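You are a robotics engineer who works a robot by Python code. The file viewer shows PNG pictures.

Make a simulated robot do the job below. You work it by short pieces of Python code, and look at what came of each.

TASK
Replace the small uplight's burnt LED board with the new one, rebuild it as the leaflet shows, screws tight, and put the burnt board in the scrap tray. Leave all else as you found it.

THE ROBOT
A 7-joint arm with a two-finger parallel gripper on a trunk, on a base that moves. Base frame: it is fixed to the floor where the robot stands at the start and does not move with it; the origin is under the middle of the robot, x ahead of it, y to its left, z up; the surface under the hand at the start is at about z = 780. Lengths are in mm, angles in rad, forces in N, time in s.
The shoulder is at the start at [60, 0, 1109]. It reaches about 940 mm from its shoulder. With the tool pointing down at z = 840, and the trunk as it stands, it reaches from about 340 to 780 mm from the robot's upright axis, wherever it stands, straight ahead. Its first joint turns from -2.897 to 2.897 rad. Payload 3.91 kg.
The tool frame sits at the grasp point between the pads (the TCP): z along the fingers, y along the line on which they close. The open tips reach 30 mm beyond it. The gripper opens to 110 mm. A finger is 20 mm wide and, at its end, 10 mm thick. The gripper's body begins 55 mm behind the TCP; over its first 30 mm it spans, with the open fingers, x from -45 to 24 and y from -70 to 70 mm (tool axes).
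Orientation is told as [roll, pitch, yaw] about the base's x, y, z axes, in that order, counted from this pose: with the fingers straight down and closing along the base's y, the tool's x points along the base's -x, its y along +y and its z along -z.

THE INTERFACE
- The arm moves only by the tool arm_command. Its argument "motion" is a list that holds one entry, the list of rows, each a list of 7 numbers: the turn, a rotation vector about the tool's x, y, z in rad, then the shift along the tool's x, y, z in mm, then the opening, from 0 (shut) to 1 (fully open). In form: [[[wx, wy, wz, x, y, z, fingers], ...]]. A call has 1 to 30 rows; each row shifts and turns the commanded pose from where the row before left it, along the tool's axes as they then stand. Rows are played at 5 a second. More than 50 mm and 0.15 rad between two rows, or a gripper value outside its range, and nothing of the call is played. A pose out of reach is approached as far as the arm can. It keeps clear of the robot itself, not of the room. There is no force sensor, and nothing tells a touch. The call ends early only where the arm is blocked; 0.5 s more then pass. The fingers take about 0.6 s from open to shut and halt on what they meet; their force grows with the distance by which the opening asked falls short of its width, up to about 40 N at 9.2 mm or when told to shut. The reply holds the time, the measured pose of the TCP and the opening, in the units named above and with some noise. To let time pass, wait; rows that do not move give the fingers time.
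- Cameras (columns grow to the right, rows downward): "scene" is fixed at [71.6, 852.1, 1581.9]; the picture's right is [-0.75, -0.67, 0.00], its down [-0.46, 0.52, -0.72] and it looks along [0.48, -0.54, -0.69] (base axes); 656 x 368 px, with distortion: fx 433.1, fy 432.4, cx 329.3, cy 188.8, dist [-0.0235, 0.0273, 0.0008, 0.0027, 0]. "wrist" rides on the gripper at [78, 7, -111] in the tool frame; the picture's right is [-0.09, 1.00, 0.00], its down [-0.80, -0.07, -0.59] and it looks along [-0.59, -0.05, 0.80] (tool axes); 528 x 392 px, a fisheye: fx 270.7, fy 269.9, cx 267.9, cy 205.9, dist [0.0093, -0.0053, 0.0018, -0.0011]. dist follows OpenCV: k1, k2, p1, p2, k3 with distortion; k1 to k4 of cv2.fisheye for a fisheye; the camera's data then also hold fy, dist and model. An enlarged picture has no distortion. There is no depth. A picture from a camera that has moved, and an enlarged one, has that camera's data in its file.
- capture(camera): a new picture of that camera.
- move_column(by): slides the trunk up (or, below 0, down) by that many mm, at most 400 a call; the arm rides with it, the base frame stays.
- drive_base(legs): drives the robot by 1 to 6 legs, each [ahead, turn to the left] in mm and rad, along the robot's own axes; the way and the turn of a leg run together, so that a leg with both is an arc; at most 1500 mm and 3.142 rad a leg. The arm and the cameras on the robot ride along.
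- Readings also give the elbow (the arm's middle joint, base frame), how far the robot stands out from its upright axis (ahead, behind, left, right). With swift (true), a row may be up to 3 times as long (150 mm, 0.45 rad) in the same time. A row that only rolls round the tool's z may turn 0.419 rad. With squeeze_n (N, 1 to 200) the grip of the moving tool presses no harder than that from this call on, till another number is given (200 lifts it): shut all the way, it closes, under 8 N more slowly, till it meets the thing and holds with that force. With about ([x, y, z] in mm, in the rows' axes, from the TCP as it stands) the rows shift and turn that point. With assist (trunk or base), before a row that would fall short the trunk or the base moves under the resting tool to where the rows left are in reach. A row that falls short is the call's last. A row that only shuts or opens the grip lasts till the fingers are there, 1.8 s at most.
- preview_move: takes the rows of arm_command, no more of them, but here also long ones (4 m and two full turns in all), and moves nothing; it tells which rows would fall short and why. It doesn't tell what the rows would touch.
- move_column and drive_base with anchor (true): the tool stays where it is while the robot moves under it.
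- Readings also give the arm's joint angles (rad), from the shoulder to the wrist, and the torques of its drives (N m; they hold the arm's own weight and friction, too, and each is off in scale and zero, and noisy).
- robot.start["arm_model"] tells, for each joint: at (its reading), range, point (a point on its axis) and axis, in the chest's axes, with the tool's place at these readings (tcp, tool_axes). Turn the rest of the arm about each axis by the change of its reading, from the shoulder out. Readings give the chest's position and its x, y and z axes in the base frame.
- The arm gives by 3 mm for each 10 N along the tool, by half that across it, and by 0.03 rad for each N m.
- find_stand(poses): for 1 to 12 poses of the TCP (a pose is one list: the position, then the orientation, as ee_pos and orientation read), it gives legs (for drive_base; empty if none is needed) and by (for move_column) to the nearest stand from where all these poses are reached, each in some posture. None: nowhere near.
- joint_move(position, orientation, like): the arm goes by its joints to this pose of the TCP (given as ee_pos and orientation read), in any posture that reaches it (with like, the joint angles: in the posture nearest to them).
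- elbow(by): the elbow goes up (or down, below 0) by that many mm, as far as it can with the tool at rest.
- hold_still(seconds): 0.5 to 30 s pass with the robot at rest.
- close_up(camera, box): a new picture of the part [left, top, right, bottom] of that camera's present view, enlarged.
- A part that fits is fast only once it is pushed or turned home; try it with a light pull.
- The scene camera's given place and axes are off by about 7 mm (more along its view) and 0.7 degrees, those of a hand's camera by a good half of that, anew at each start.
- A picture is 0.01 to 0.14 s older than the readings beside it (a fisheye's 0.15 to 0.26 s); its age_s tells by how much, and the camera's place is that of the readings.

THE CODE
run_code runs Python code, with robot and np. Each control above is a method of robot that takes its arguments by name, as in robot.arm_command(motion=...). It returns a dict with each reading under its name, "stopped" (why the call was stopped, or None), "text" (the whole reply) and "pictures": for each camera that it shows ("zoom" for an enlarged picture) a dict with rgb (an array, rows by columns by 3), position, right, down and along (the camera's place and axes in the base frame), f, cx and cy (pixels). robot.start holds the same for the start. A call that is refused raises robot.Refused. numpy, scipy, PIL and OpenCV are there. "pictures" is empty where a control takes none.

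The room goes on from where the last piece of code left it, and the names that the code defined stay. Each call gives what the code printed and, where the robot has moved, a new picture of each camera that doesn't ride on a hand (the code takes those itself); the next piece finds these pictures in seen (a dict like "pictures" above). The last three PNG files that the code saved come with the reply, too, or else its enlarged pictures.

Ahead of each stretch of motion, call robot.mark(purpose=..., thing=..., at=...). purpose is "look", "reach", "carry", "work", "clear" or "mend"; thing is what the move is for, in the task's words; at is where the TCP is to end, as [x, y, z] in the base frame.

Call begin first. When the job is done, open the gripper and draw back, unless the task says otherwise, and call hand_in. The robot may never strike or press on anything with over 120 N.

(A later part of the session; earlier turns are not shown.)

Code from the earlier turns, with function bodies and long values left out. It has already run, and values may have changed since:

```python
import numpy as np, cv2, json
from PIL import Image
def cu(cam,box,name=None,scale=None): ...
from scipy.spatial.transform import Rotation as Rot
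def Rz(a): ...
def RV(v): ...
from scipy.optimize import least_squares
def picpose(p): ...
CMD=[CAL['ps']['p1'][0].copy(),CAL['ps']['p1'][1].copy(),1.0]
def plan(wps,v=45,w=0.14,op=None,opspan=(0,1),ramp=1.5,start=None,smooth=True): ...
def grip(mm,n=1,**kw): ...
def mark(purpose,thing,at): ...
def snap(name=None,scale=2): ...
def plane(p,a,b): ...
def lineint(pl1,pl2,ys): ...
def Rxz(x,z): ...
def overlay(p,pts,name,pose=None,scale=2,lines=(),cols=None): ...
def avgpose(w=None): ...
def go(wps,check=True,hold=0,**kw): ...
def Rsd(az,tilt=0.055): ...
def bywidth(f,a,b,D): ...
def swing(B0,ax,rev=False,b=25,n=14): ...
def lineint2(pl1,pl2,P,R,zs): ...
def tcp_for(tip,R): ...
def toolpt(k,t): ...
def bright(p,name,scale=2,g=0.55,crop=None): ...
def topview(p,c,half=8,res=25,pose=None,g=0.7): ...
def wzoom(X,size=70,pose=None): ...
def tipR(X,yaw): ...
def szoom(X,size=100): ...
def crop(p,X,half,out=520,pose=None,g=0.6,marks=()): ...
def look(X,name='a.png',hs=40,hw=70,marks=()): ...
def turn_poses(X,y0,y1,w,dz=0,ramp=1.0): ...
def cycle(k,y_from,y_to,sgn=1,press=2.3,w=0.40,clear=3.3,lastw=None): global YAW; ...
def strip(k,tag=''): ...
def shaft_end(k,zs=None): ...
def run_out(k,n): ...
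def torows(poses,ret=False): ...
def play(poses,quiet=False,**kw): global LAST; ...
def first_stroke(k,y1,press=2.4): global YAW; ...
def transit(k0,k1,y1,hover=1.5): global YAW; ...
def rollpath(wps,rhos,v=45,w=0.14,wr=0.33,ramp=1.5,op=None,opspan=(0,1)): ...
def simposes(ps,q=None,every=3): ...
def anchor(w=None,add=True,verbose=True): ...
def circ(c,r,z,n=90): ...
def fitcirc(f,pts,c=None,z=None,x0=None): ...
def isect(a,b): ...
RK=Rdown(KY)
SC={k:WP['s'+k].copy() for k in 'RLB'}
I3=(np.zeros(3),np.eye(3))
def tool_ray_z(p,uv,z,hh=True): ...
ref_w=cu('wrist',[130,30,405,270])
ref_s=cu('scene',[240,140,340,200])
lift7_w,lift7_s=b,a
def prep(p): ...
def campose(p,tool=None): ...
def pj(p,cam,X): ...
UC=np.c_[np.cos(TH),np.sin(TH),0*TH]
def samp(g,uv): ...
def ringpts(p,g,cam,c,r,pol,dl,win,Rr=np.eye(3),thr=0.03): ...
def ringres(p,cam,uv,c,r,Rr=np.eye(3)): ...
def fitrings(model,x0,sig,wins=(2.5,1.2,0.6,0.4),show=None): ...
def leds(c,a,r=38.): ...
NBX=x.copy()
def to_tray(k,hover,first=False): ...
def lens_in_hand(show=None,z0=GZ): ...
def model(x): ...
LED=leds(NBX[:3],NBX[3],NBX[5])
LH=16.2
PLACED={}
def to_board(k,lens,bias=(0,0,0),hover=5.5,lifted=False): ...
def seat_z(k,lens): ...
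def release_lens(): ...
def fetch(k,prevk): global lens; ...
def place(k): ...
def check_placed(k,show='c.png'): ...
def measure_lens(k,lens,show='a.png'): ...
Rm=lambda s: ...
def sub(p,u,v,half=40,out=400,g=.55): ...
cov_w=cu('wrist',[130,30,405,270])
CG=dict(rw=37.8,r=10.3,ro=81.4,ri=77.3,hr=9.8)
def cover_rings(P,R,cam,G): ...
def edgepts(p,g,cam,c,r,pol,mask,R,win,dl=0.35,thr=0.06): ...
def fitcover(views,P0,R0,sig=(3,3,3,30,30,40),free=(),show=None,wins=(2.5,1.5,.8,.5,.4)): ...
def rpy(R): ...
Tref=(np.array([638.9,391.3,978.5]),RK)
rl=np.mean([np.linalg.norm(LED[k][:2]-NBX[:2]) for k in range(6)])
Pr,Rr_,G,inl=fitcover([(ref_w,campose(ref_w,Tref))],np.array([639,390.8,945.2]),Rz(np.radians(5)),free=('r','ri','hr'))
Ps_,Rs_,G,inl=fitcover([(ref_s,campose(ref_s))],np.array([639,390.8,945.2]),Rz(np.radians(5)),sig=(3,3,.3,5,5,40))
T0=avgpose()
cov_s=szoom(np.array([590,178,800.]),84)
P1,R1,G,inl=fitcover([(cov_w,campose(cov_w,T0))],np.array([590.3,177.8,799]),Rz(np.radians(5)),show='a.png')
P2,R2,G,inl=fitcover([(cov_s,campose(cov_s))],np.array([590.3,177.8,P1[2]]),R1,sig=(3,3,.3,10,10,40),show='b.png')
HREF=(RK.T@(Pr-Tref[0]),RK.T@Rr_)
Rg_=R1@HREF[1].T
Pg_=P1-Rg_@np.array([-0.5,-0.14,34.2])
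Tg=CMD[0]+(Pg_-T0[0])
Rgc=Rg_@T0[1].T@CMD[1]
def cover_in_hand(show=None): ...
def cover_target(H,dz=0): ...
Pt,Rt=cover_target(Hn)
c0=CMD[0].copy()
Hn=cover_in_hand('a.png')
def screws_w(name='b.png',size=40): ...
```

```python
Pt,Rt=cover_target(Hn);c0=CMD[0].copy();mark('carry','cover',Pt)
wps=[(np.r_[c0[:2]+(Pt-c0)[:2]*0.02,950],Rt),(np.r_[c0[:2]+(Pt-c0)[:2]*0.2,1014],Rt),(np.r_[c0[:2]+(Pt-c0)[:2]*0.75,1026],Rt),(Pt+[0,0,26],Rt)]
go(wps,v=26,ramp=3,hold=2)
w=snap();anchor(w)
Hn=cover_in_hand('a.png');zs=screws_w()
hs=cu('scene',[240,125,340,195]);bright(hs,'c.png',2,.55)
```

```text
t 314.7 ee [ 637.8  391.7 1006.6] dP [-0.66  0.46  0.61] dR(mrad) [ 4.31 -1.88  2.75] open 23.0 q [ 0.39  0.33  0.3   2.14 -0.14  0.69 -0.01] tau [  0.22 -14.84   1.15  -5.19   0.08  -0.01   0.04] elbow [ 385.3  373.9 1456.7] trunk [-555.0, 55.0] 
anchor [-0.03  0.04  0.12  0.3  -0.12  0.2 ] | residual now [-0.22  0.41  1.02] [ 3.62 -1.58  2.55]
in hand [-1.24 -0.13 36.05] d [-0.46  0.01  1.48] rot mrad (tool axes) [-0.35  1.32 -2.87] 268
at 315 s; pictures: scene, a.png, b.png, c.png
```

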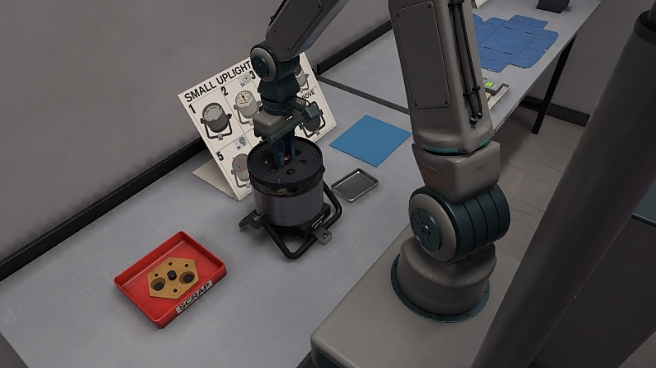

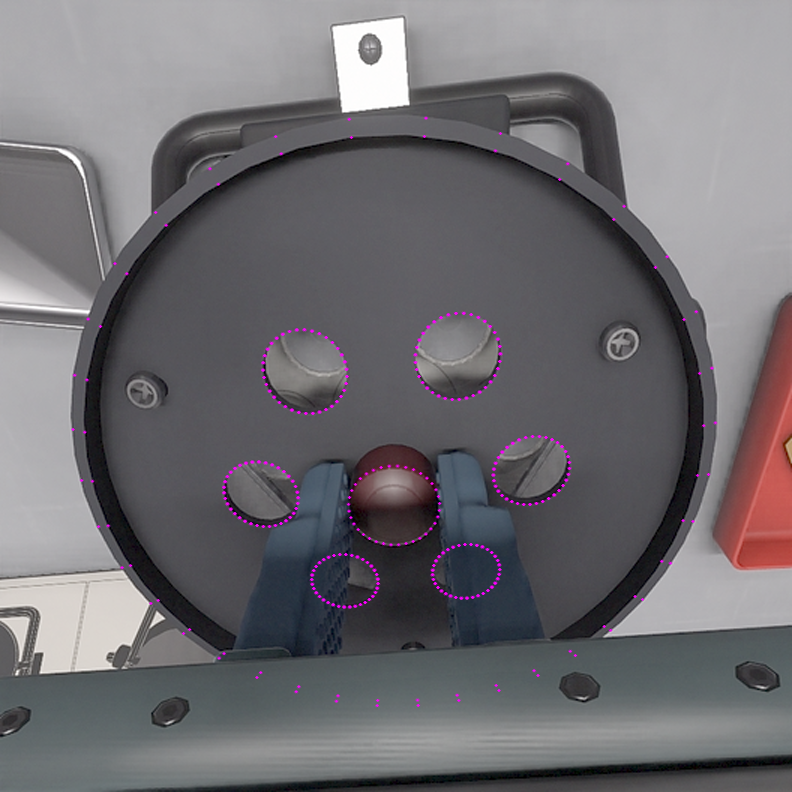

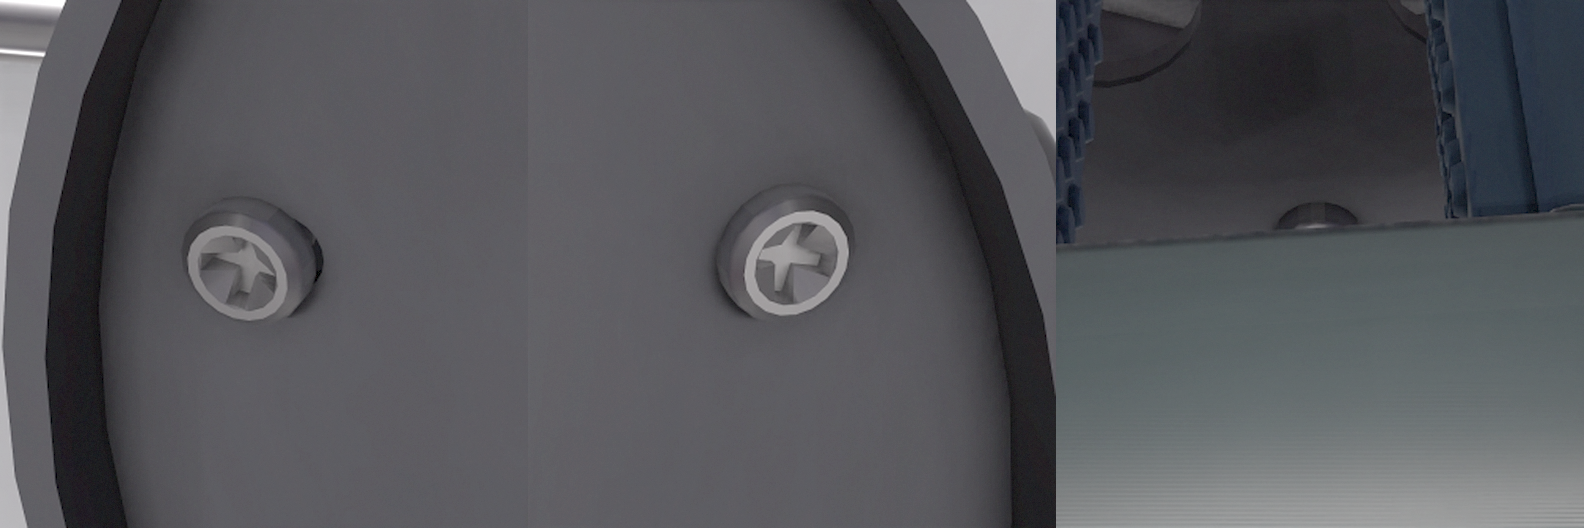

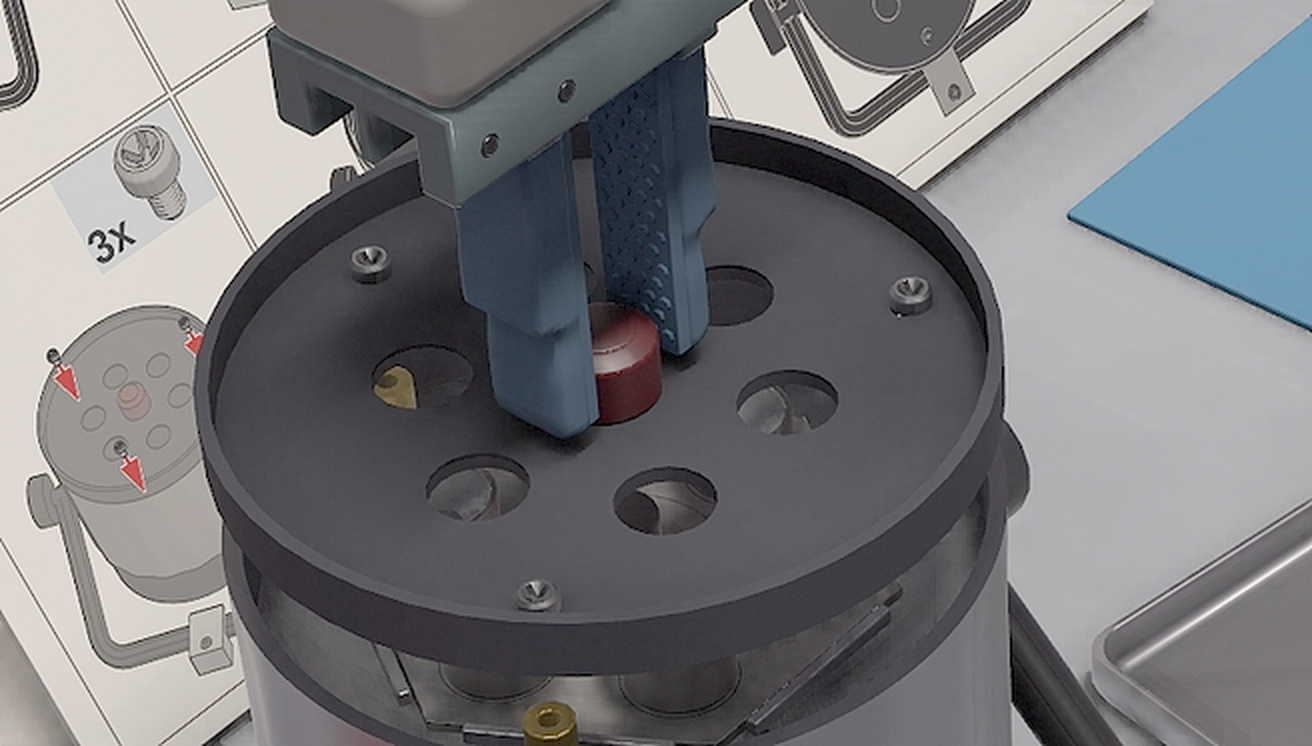

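```python
def screw_in_cover(p,cam,P,R,k,hh=4.5,r=3.15,name=None):
    a=np.radians({'R':-120,'L':120,'B':0}[k]);c0=np.array([65.7*np.cos(a),65.7*np.sin(a),hh])
    def model(x): return [(p,cam,P+R@(c0+[x[0],x[1],0]),r+x[2],1,0.55,R)]
    x,inl=fitrings(model,[0,0,0],[3,3,.2],wins=(2.2,1.2,.6,.4))
    c=P+R@(c0+[x[0],x[1],0]);uv=pj(p,cam,c+(UC@R.T)[::3]*(r+x[2]));m=uv.mean(0);half=max(np.ptp(uv[:,0])*1.3,12)
    im=sub(p,m[0],m[1],half,300)
    for u,v in (uv-m)*150/half+150: cv2.circle(im,(int(round(u)),int(round(v))),1,(255,0,255),-1)
    return x,inl,im
ims=[]
# lift7
Pl,Rl,_,_=fitcover([(lift7_w,campose(lift7_w,I3))],HREF[0],HREF[1]);print('lift7 in hand',Pl)
row=[]
for k in 'RL':
    x,inl,im=screw_in_cover(lift7_w,campose(lift7_w,I3),Pl,Rl,k);print('lift7',k,x,inl);row.append(im)
    x,inl,im=screw_in_cover(Hn[2],campose(Hn[2],I3),Hn[0],Hn[1],k);print('now  ',k,x,inl);row.append(im)
    z=zs['RL'.index(k)];x,inl,im=screw_in_cover(z,campose(z,I3),Hn[0],Hn[1],k);print('now z',k,x,inl);row.append(im)
Image.fromarray(np.hstack(row)).save('a.png')
bright(lift7_s,'b.png',2,.55)
```

```text
lift7 in hand [-0.77 -0.13 34.53]
lift7 R [-0.63 -1.31  0.07] [72]
now   R [-0.48 -2.51  0.07] [72]
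now z R [-0.39 -2.47  0.08] [72]
lift7 L [-0.3  -0.77  0.08] [72]
now   L [-0.9   0.68  0.09] [72]
now z L [-0.81  0.77  0.12] [72]
at 315 s; pictures: a.png, b.png
```

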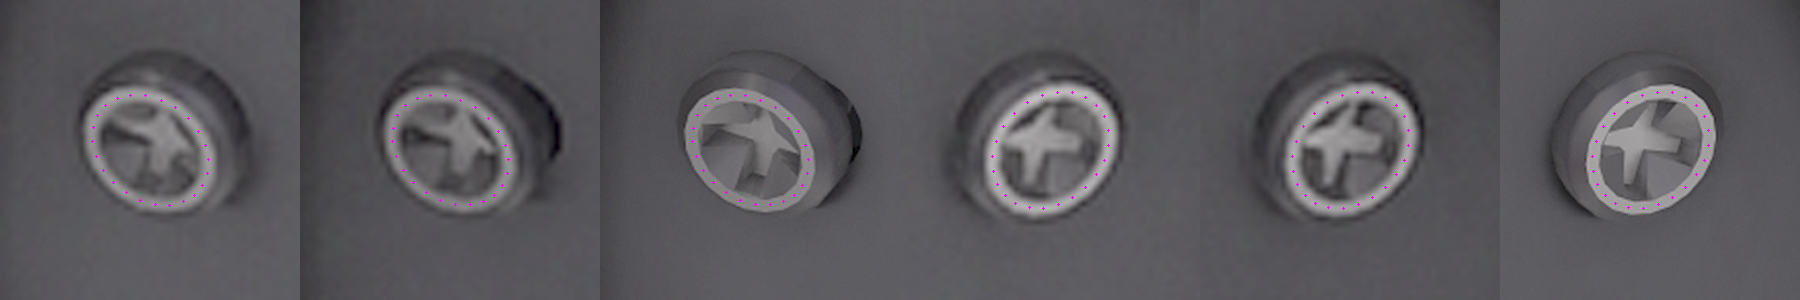

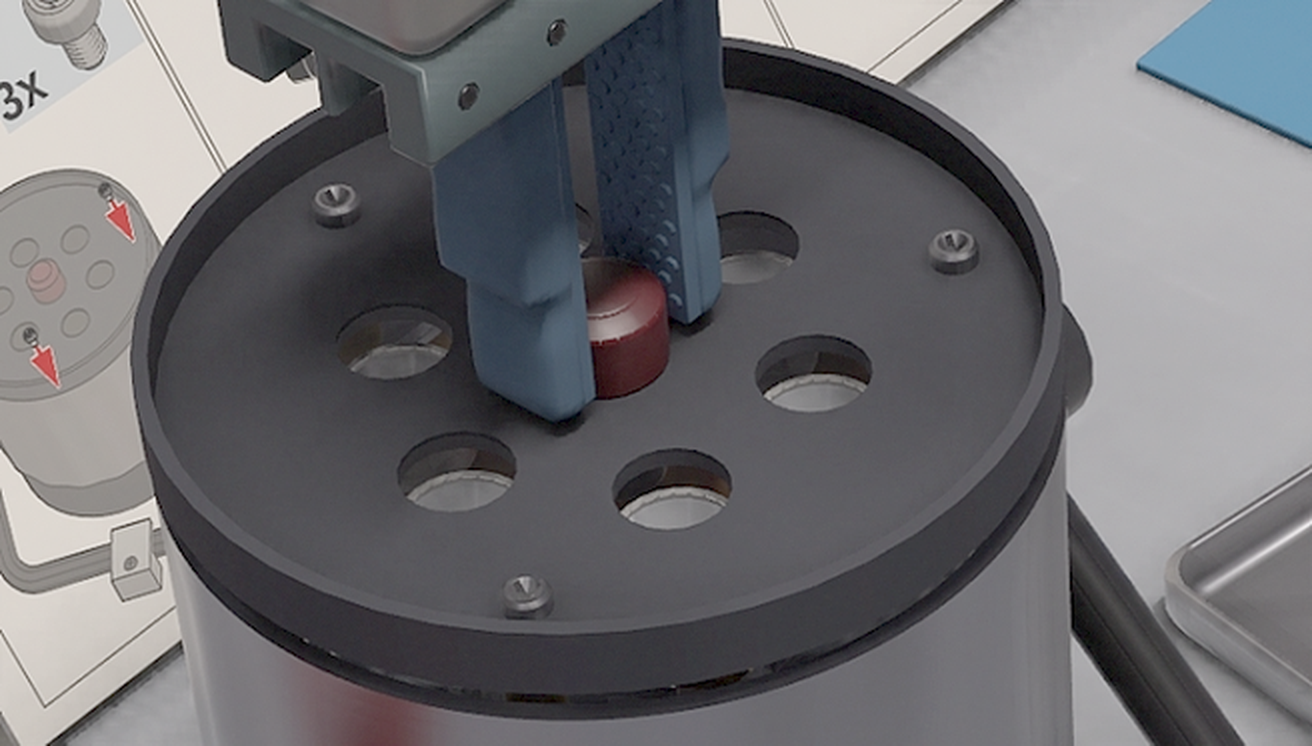

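```python
def rect(p,cam,c,R,half=8,res=12):
    n=int(2*half*res);a=(np.arange(n)-n/2+.5)/res
    X=c+(np.stack([-a[:,None]+0*a[None,:],-a[None,:]+0*a[:,None],np.zeros((n,n))],-1).reshape(-1,3))@R.T
    uv=pj(p,cam,X).reshape(n,n,2).astype(np.float32)
    return cv2.remap(p['rgb'],uv[...,0],uv[...,1],cv2.INTER_CUBIC)
def match(A,B,res=12,half=5.0):
    g=lambda im:np.log(im.astype(np.float32).mean(2)+12)
    n=A.shape[0];m=int(half*res);t=g(A)[n//2-m:n//2+m,n//2-m:n//2+m];r=cv2.matchTemplate(g(B),t,cv2.TM_CCOEFF_NORMED)
    j=np.unravel_index(r.argmax(),r.shape);return -np.array([j[0]-(n//2-m),j[1]-(n//2-m)])/res,round(float(r.max()),2)
NOM={k:np.array([65.7*np.cos(np.radians(a)),65.7*np.sin(np.radians(a)),0]) for k,a in (('R',-120),('L',120),('B',0))}
Pnow,Rnow=avgpose();Pc=Pnow+Rnow@Hn[0];Rc=Rnow@Hn[1]
Pa,Ra,_,ia=fitcover([(lift7_s,campose(lift7_s))],Pr+[0,0,6],Rr_,sig=(3,3,.02,1,1,40));print('lift7 scene',Pa,rpy(Ra),sum(ia))
Pb,Rb,_,ib=fitcover([(hs,campose(hs))],Pc,Rc,sig=(3,3,.02,1,1,40),show='b.png');print('now scene',Pb,rpy(Rb),sum(ib),'| by tool',Pc,rpy(Rc))
P0s,R0s,_,i0=fitcover([(ref_s,campose(ref_s))],Pr,Rr_,sig=(3,3,.02,1,1,40));print('ref scene',P0s,rpy(R0s),sum(i0))
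row=[]
for k in 'RLB':
    A=rect(lift7_s,campose(lift7_s),Pa+Ra@(NOM[k]+[0,0,4]),Ra,9);B=rect(hs,campose(hs),Pb+Rb@(NOM[k]+[0,0,4]),Rb,9);C_=rect(ref_s,campose(ref_s),P0s+R0s@(NOM[k]+[0,0,8]),R0s,9)
    print(k,'now - lift7',match(A,B),'ref - lift7',match(A,C_));row.append(np.vstack([C_,A,B]))
Image.fromarray((255*(np.hstack(row)/255.)**.55).astype(np.uint8)).resize((972,972),Image.LANCZOS).save('a.png')
print({k:SC[k] for k in SC})
```

```text
lift7 scene [640.22 390.98 949.93] [0.14 0.08 5.05] 274
now scene [639.53 391.12 971.11] [0.42 0.13 5.51] 176 | by tool [639.51 391.84 971.11] [ 0.19 -0.1   5.58]
ref scene [639.71 391.54 943.93] [0.18 0.11 5.07] 306
R now - lift7 (array([ 0.25, -1.08]), 0.94) ref - lift7 (array([-0.08,  0.25]), 0.94)
L now - lift7 (array([-0.58,  1.42]), 0.76) ref - lift7 (array([0.  , 0.25]), 0.94)
B now - lift7 (array([-0.67,  0.83]), 0.94) ref - lift7 (array([-0.17,  0.08]), 0.94)
{'R': array([611.33, 331.12, 948.94]), 'L': array([600.94, 444.71, 948.95]), 'B': array([704.56, 396.65, 948.93])}
at 315 s; pictures: b.png, a.png
```

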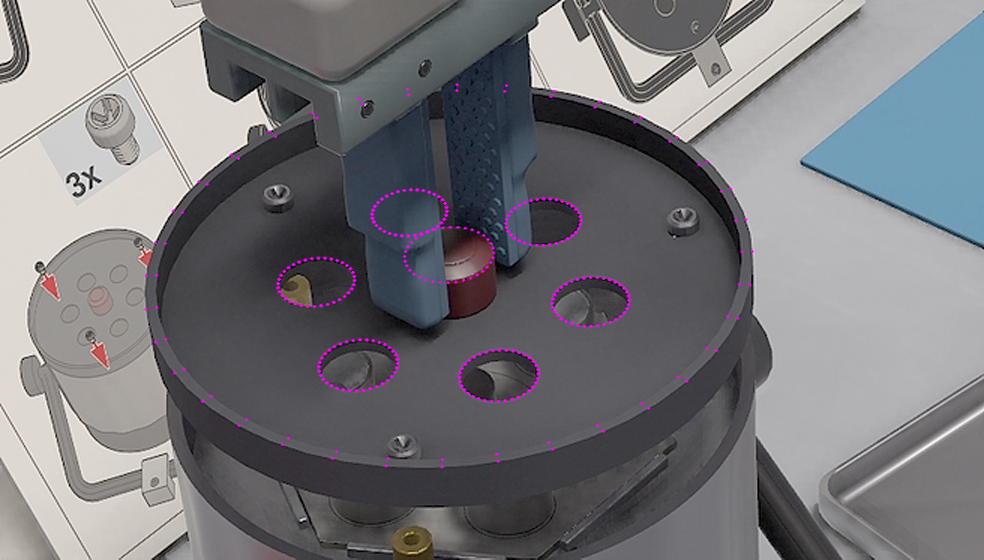

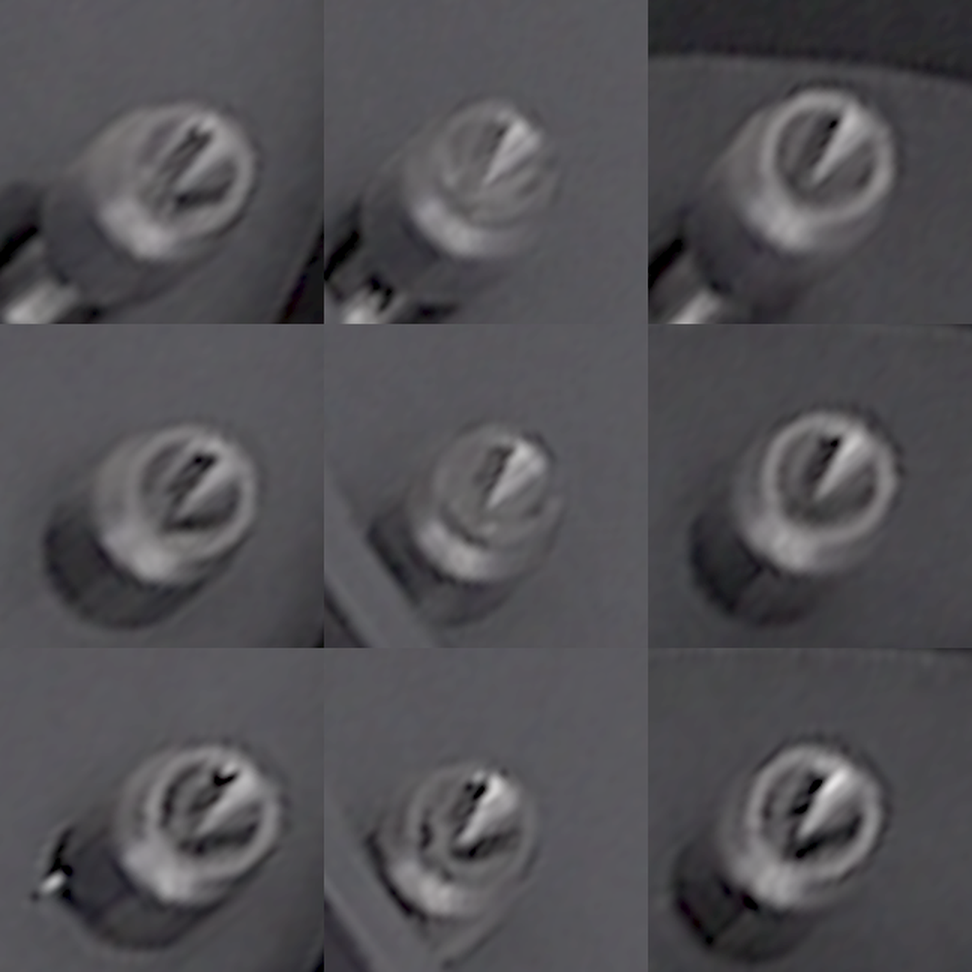

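```python
yaw_t=5.07-0.44   # wanted yaw, by the scene fit
dyaw=np.radians(yaw_t-5.5)
dxy=np.array([639.71+0.15,391.54-0.15])-np.array([639.52,391.4])
Rlev=RV([-0.003,0.0015,0])@RV([0,0,dyaw])@CMD[1]
T=np.r_[CMD[0][:2]+dxy*0.8,CMD[0][2]-(971.1-943.93)+7.0];print(T,dyaw)
mark('carry','cover',T-[0,0,7])
go([(T,Rlev)],v=7,ramp=1.5,hold=2)
def cover_now(zfix=None):
    w=snap();Pn,Rn=avgpose(w);a=cu('wrist',[130,30,405,270]);s=cu('scene',[240,140,340,200])
    Ph,Rh,_,_=fitcover([(a,campose(a,I3))],Hn[0],Hn[1]);Pc=Pn+Rn@Ph;Rc=Rn@Rh
    if zfix is not None: Pc[2]=zfix
    Pb,Rb,_,ib=fitcover([(s,campose(s))],Pc,Rc,sig=(3,3,.02,1,1,40))
    print('in hand',Ph,'| by tool',Pc,rpy(Rc),'| scene',Pb,rpy(Rb),sum(ib));return a,s,(Ph,Rh),(Pc,Rc),(Pb,Rb)
a7,s7,H7,C7,B7=cover_now();bright(a7,'a.png',2,.55);bright(s7,'b.png',2,.55)
```

```text
[638.7  391.28 985.96] -0.01518436449235067
t 316.2 ee [638.1 391.2 985.3] dP [-0.6  -0.08 -0.66] dR(mrad) [ 1.77  5.6  -2.1 ] open 23.0 q [ 0.37  0.37  0.28  2.15 -0.17  0.65  0.03] tau [ -0.08 -15.42   0.89  -5.03  -0.01   0.02   0.02] elbow [ 402.4  376.3 1449.5] trunk [-555.0, 55.0] 
in hand [-1.24 -0.13 36.06] | by tool [638.85 390.86 949.72] [-0.08  0.47  4.45] | scene [639.94 390.54 949.71] [0.08 0.59 4.52] 280
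at 316 s; pictures: scene, a.png, b.png
```

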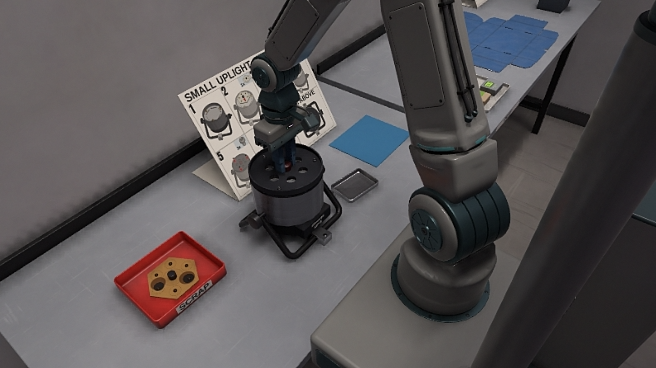

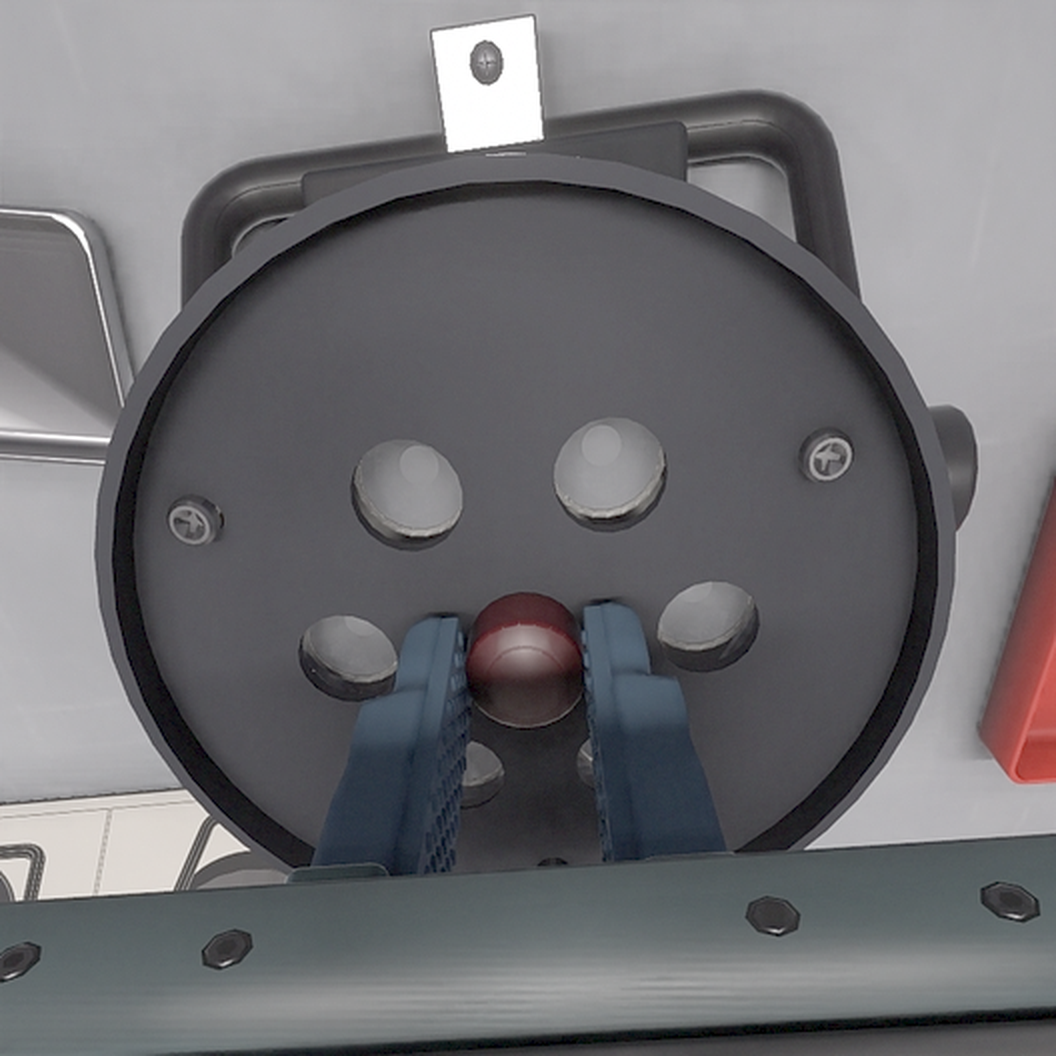

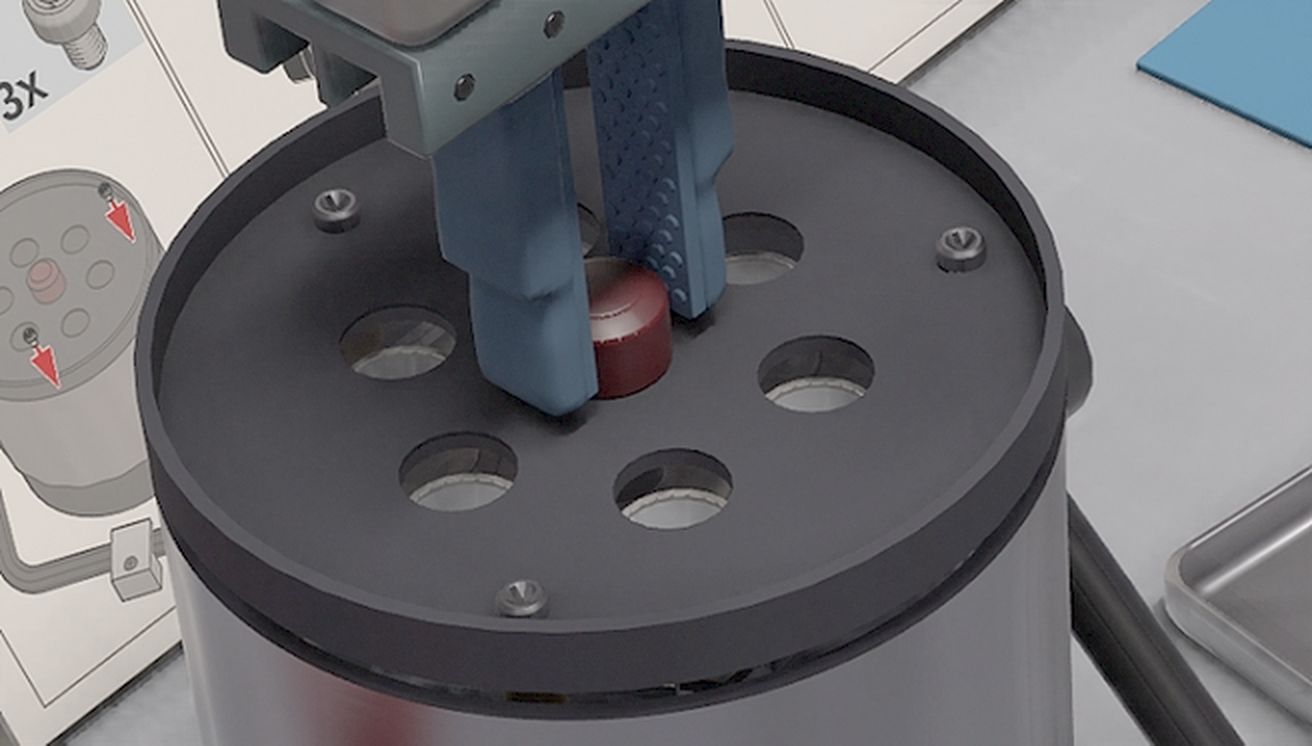

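```python
print(PLACED, LH, NBX)
PLACED.setdefault(3,LED[3]+[0.15,0.45,LH])
zw=cu('wrist',[190,110,345,235]);bright(zw,'a.png',2,.6)
def lens_through(p,T0,H,x0=np.zeros(6),show='b.png'):
    g=prep(p);x=x0.copy();camI=campose(p,I3)
    tool=lambda x:(T0[0]+x[:3],RV(x[3:]/1000)@T0[1])
    def visible(uv):
        ok=np.zeros(len(uv),bool)
        for k in range(6):
            a=np.radians(30+60*k);c=H[0]+H[1]@np.array([CG['rw']*np.cos(a),CG['rw']*np.sin(a),0])
            ok|=(ringres(p,camI,uv,c,CG['r'],H[1])<-0.7)&(ringres(p,camI,uv,c-H[1][:,2]*3.2,CG['r'],H[1])<-0.7)
        return ok
    for win in (1.5,.9,.5,.4):
        cam=campose(p,tool(x));E={}
        for j,c in PLACED.items():
            uv=ringpts(p,g,cam,c,11.38,1,0.9,win);E[j]=uv[visible(uv)] if len(uv) else uv
        def res(y): cam=campose(p,tool(y));return np.concatenate([ringres(p,cam,E[j],PLACED[j],11.38)/0.2 for j in E]+[y/np.array([1.5,1.5,1.5,2,2,3])])
        x=least_squares(res,x,loss='cauchy',f_scale=2).x
    im=cv2.resize((255*(p['rgb']/255.)**.6).astype(np.uint8),None,fx=2,fy=2,interpolation=cv2.INTER_CUBIC);cam=campose(p,tool(x))
    for j in E:
        for u,v in pj(p,cam,PLACED[j]+UC*11.38): cv2.circle(im,(int(round(u*2+.5)),int(round(v*2+.5))),1,(255,0,255),-1)
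        for u,v in E[j]: cv2.circle(im,(int(round(u*2+.5)),int(round(v*2+.5))),1,(0,255,0),-1)
    Image.fromarray(im).save(show);P,R=tool(x);print({j:len(E[j]) for j in E},x);return P+R@H[0],R@H[1]
Pq,Rq=lens_through(zw,avgpose(),H7);print(Pq,rpy(Rq))
```

```text
{5: array([673.58, 374.77, 940.11]), 2: array([604.55, 407.42, 940.11]), 4: array([642.38, 353.22, 940.11]), 1: array([635.53, 429.3 , 940.11]), 0: array([669.88, 413.42, 940.11])} 16.2 [638.97 391.43 923.91   0.61  12.46  38.14]
{5: 7, 2: 24, 4: 5, 1: 20, 0: 2, 3: 26} [ 2.14 -0.65  1.02 18.13 32.83 -1.89]
[639.81 390.86 950.72] [1.1  2.26 4.37]
at 316 s; pictures: a.png, b.png
```

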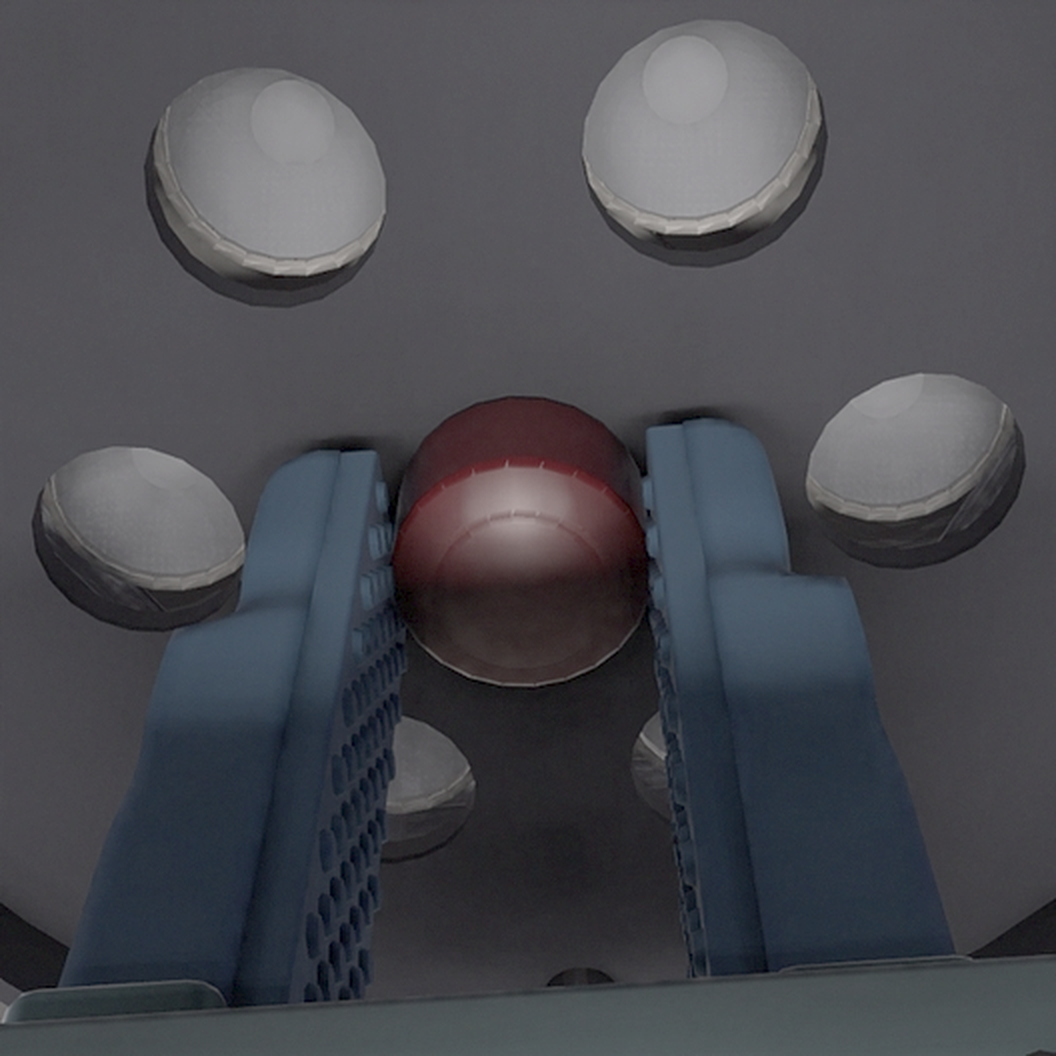

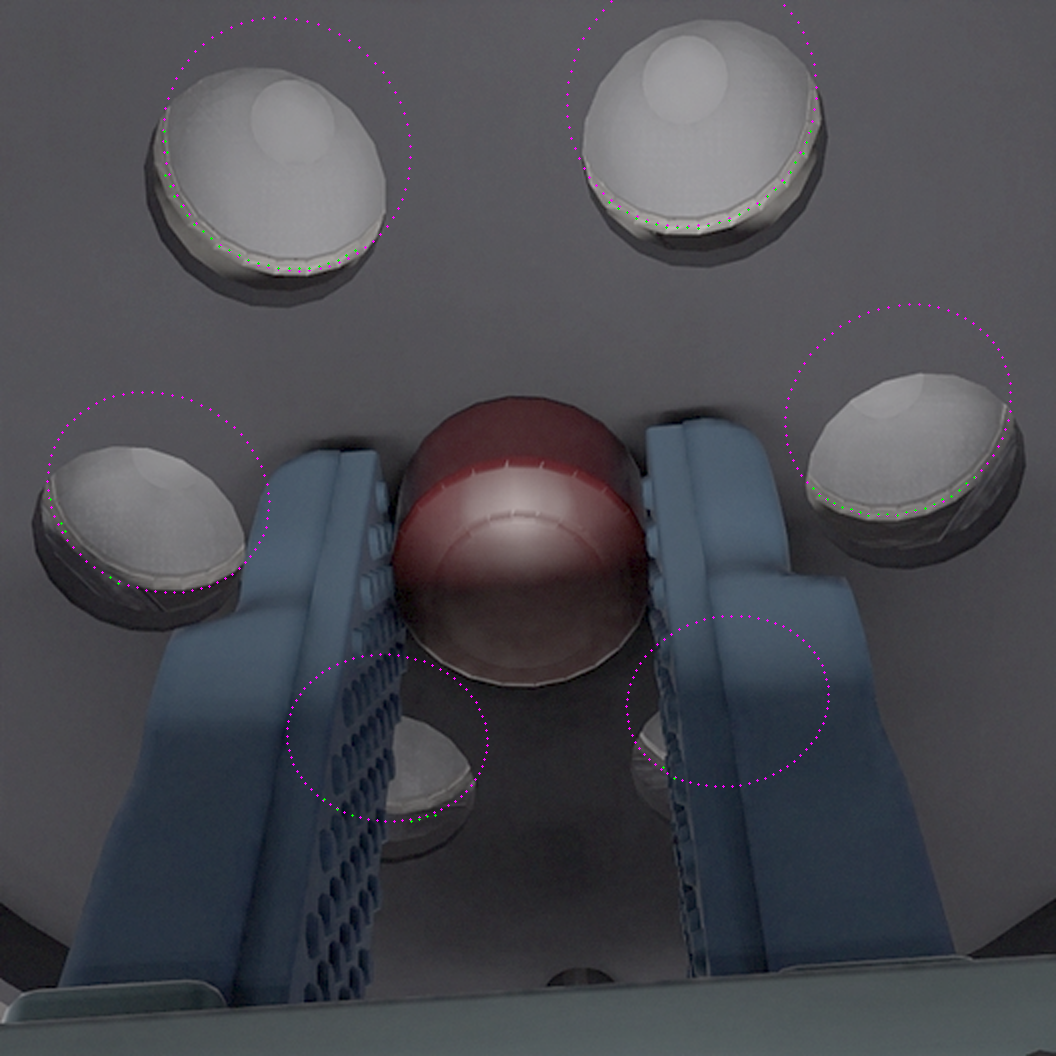

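```python
def lens_through(p,T0,H,x0=np.zeros(4),show='b.png',dz=-0.55):
    g=prep(p);x=np.array(x0,float);camI=campose(p,I3)
    tool=lambda x:(T0[0]+x[:3],Rz(x[3]/1000)@T0[1]);PL={j:c+[0,0,dz] for j,c in PLACED.items() if j in (1,2,3,4)}
    def visible(uv):
        ok=np.zeros(len(uv),bool)
        for k in range(6):
            a=np.radians(30+60*k);c=H[0]+H[1]@np.array([CG['rw']*np.cos(a),CG['rw']*np.sin(a),0])
            ok|=(ringres(p,camI,uv,c,CG['r'],H[1])<-0.7)&(ringres(p,camI,uv,c-H[1][:,2]*3.2,CG['r'],H[1])<-0.7)
        return ok
    for win in (1.2,.8,.5,.4):
        cam=campose(p,tool(x));E={}
        for j,c in PL.items():
            uv=ringpts(p,g,cam,c,11.38,1,0.9,win);E[j]=uv[visible(uv)] if len(uv) else uv
        def res(y): cam=campose(p,tool(y));return np.concatenate([ringres(p,cam,E[j],PL[j],11.38)/0.2 for j in E]+[y/np.array([1.5,1.5,1.5,3])])
        x=least_squares(res,x,loss='soft_l1',f_scale=1).x
    im=cv2.resize((255*(p['rgb']/255.)**.6).astype(np.uint8),None,fx=2,fy=2,interpolation=cv2.INTER_CUBIC);cam=campose(p,tool(x))
    for j in E:
        for u,v in pj(p,cam,PL[j]+UC*11.38): cv2.circle(im,(int(round(u*2+.5)),int(round(v*2+.5))),1,(255,0,255),-1)
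        for u,v in E[j]: cv2.circle(im,(int(round(u*2+.5)),int(round(v*2+.5))),1,(0,255,0),-1)
    Image.fromarray(im).save(show);P,R=tool(x);print({j:len(E[j]) for j in E},x);return P+R@H[0],R@H[1]
for x0 in ([0,0,1,0],[0.5,0,1.5,0],[0,0,2,0]):
    Pq,Rq=lens_through(zw,avgpose(),H7,x0);print(Pq,rpy(Rq))
Pb,Rb,_,ib=fitcover([(s7,campose(s7))],Pq,Rq,sig=(3,3,.02,1,1,40));print('scene at that z',Pb,rpy(Rb))
```

```text
{2: 25, 4: 22, 1: 26, 3: 25} [ 0.36  0.42  1.84 -0.81]
[639.21 391.28 951.55] [-0.08  0.47  4.4 ]
{2: 25, 4: 22, 1: 26, 3: 26} [ 0.35  0.42  1.85 -0.92]
[639.2  391.28 951.57] [-0.08  0.47  4.39]
{2: 25, 4: 22, 1: 26, 3: 26} [ 0.36  0.42  1.84 -0.93]
[639.21 391.28 951.55] [-0.08  0.47  4.39]
scene at that z [640.9  389.75 948.67] [0.01 0.49 4.52]
at 316 s; pictures: b.png
```

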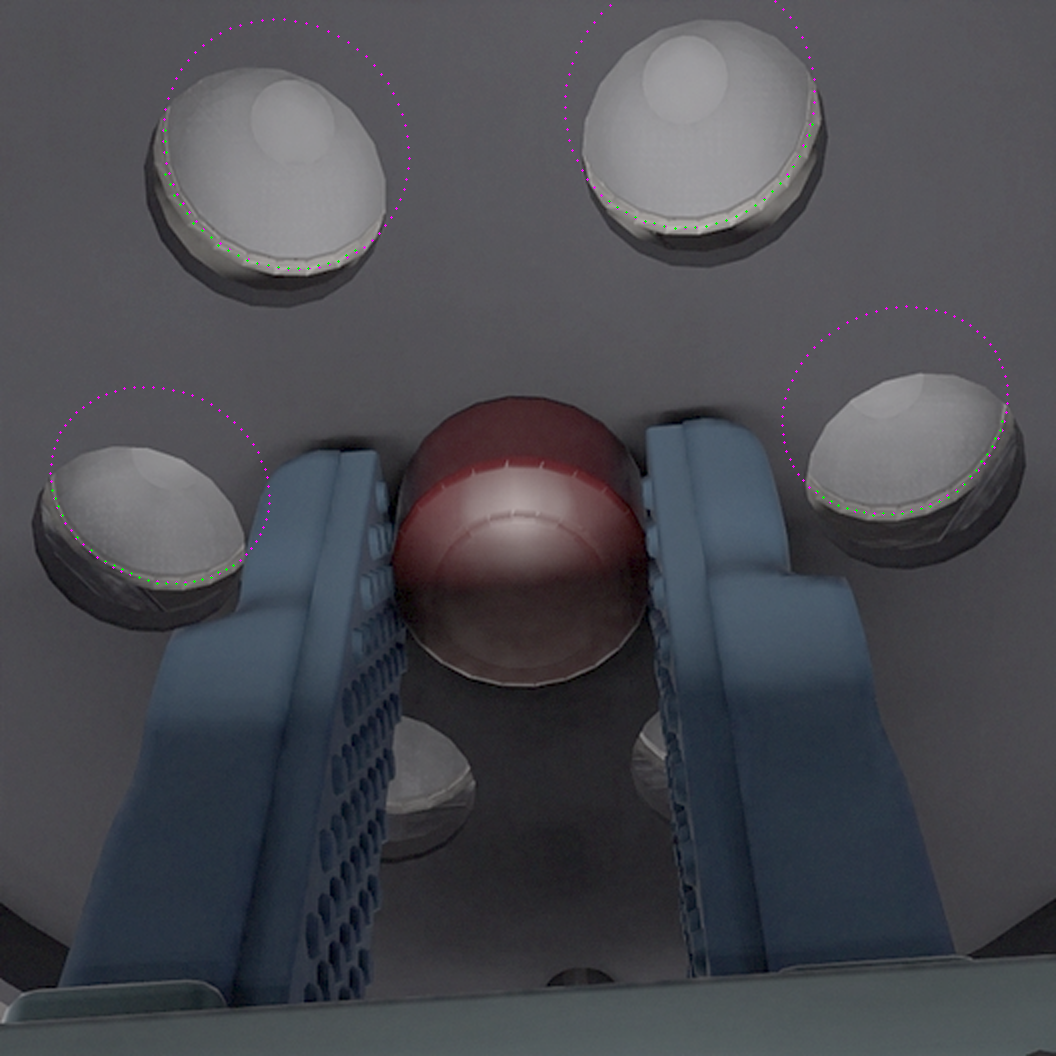

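```python
c0=CMD[0].copy();Rl2=RV([0,-0.005,0])@Rz(0.002)@CMD[1]
ps=plan([(c0+[0.5,0.1,-1.2],Rl2)],v=2,ramp=0);ps+=plan([(c0+[0.5,0.1,-5.2],Rl2)],v=2,ramp=0,start=ps[-1])
play(ps+[ps[-1]]*2)
a3,s3,H3,C3,B3=cover_now();bright(s3,'a.png',2,.55);zs=screws_w()
for k in 'RL':
    z=zs['RL'.index(k)];print(k,screw_in_cover(z,campose(z,I3),H3[0],H3[1],k)[:2])
```

```text
t 317.5 ee [639.2 392.7 983.2] dP [0.   1.32 2.44] dR(mrad) [ 2.01 -6.42 -1.08] open 23.0 q [ 0.37  0.38  0.28  2.16 -0.17  0.62  0.04] tau [ -0.96 -14.67   0.89  -4.52  -0.07   0.03   0.09] elbow [ 402.5  370.7 1449.7] trunk [-555.0, 55.0] 
in hand [-1.3  -0.13 36.07] | by tool [640.26 392.12 946.67] [ 0.01 -1.02  4.71] | scene [639.81 391.94 946.66] [ 0.32 -0.73  4.71] 293
R (array([ 0.37, -2.18,  0.14]), [72])
L (array([-0.44,  0.18,  0.15]), [72])
at 318 s; pictures: scene, a.png, b.png
```

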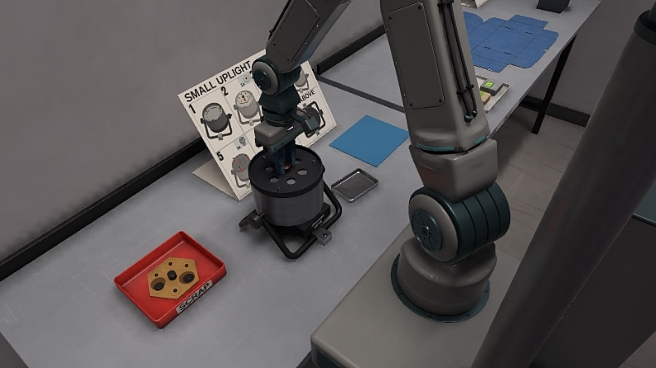

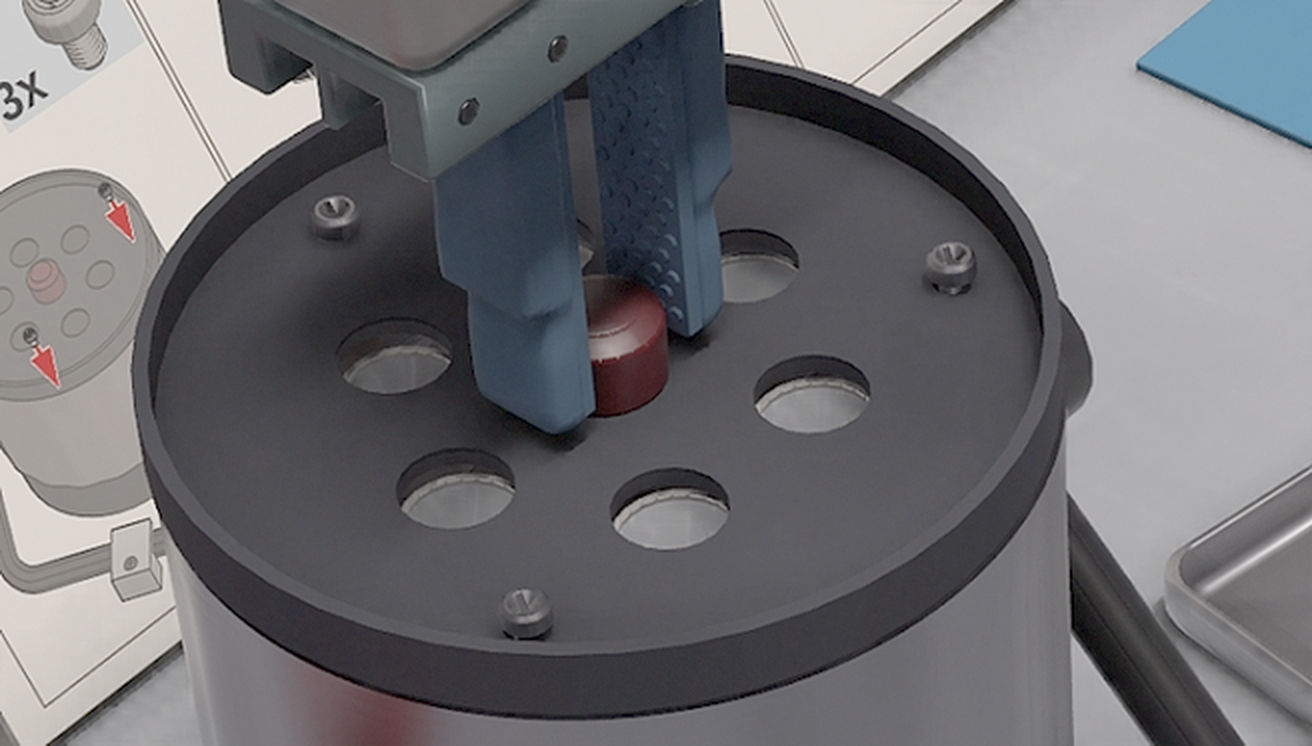

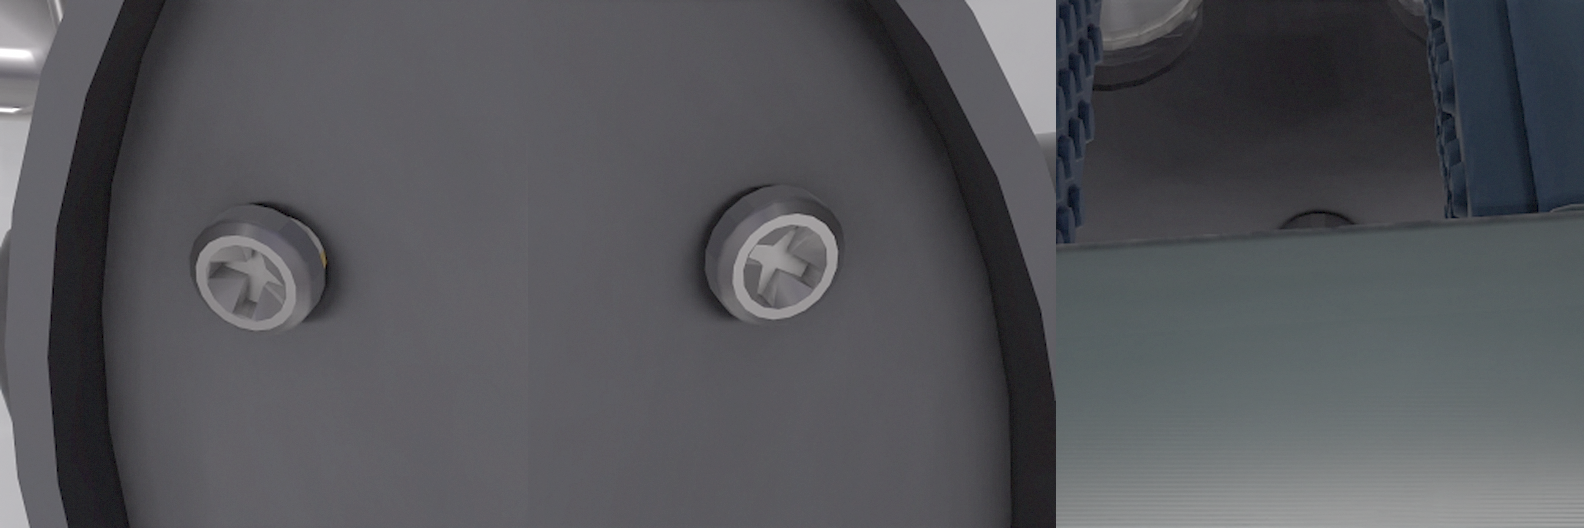

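```python
def screws_vs_ref(s,name='a.png'):
    row=[]
    for k in 'RLB':
        c=SC[k]+[0,0,4.0];A=rect(ref_s,campose(ref_s),c,np.eye(3),11);B=rect(s,campose(s),c,np.eye(3),11)
        print(k,'now - ref',match(A,B));row.append(np.vstack([A,B]))
    Image.fromarray((255*(np.hstack(row)/255.)**.55).astype(np.uint8)).resize((1188,792),Image.LANCZOS).save(name)
screws_vs_ref(s3)
```

```text
R now - ref (array([0.25, 0.25]), 0.96)
L now - ref (array([-0.25,  0.  ]), 0.87)
B now - ref (array([0.25, 0.17]), 0.95)
at 318 s; pictures: a.png
```

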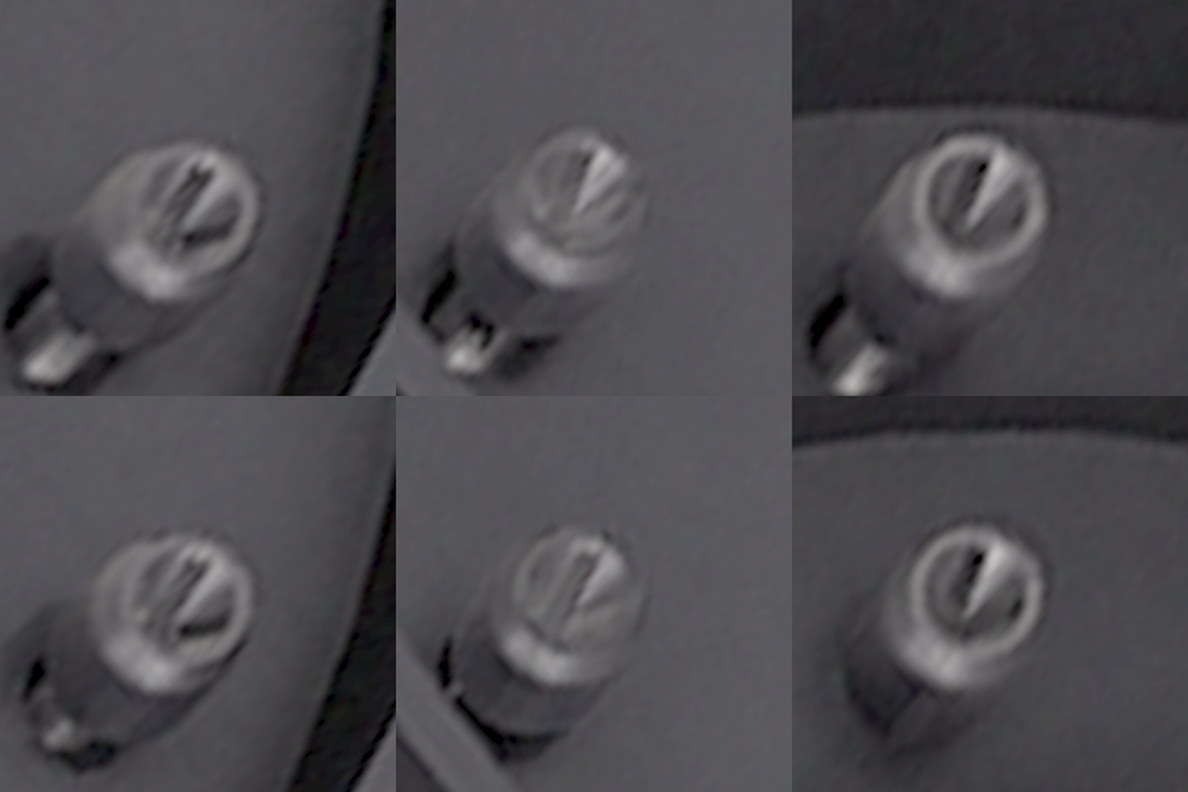

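```python
c0=CMD[0].copy();Rl3=RV([-0.002,0.006,0])@Rz(0.004)@CMD[1]
ps=plan([(c0+[-0.3,-0.5,-4.0],Rl3)],v=1.6,ramp=0)
play(ps+[ps[-1]]*2)
a0,s0,H0,C0_,B0_=cover_now(zfix=943.93);bright(s0,'b.png',2,.55);screws_vs_ref(s0)
zw=cu('wrist',[190,110,345,235]);bright(zw,'c.png',2,.6)
```

```text
t 318.6 ee [638.6 392.1 981. ] dP [-0.3   1.22  4.24] dR(mrad) [ 5.54 -6.29 -5.09] open 23.0 q [ 0.37  0.38  0.28  2.15 -0.17  0.62  0.04] tau [ -0.17 -11.05   0.27  -2.    -0.19   0.13   0.12] elbow [ 402.5  372.2 1449.7] trunk [-555.0, 55.0] 
in hand [-1.29 -0.02 35.93] | by tool [640.09 391.61 943.93] [ 0.74 -0.86  4.78] | scene [641.72 390.38 943.93] [ 0.87 -0.82  4.79] 302
R now - ref (array([0.25, 0.25]), 0.97)
L now - ref (array([-0.25,  0.  ]), 0.86)
B now - ref (array([0.25, 0.17]), 0.96)
at 319 s; pictures: scene, b.png, a.png, c.png
```

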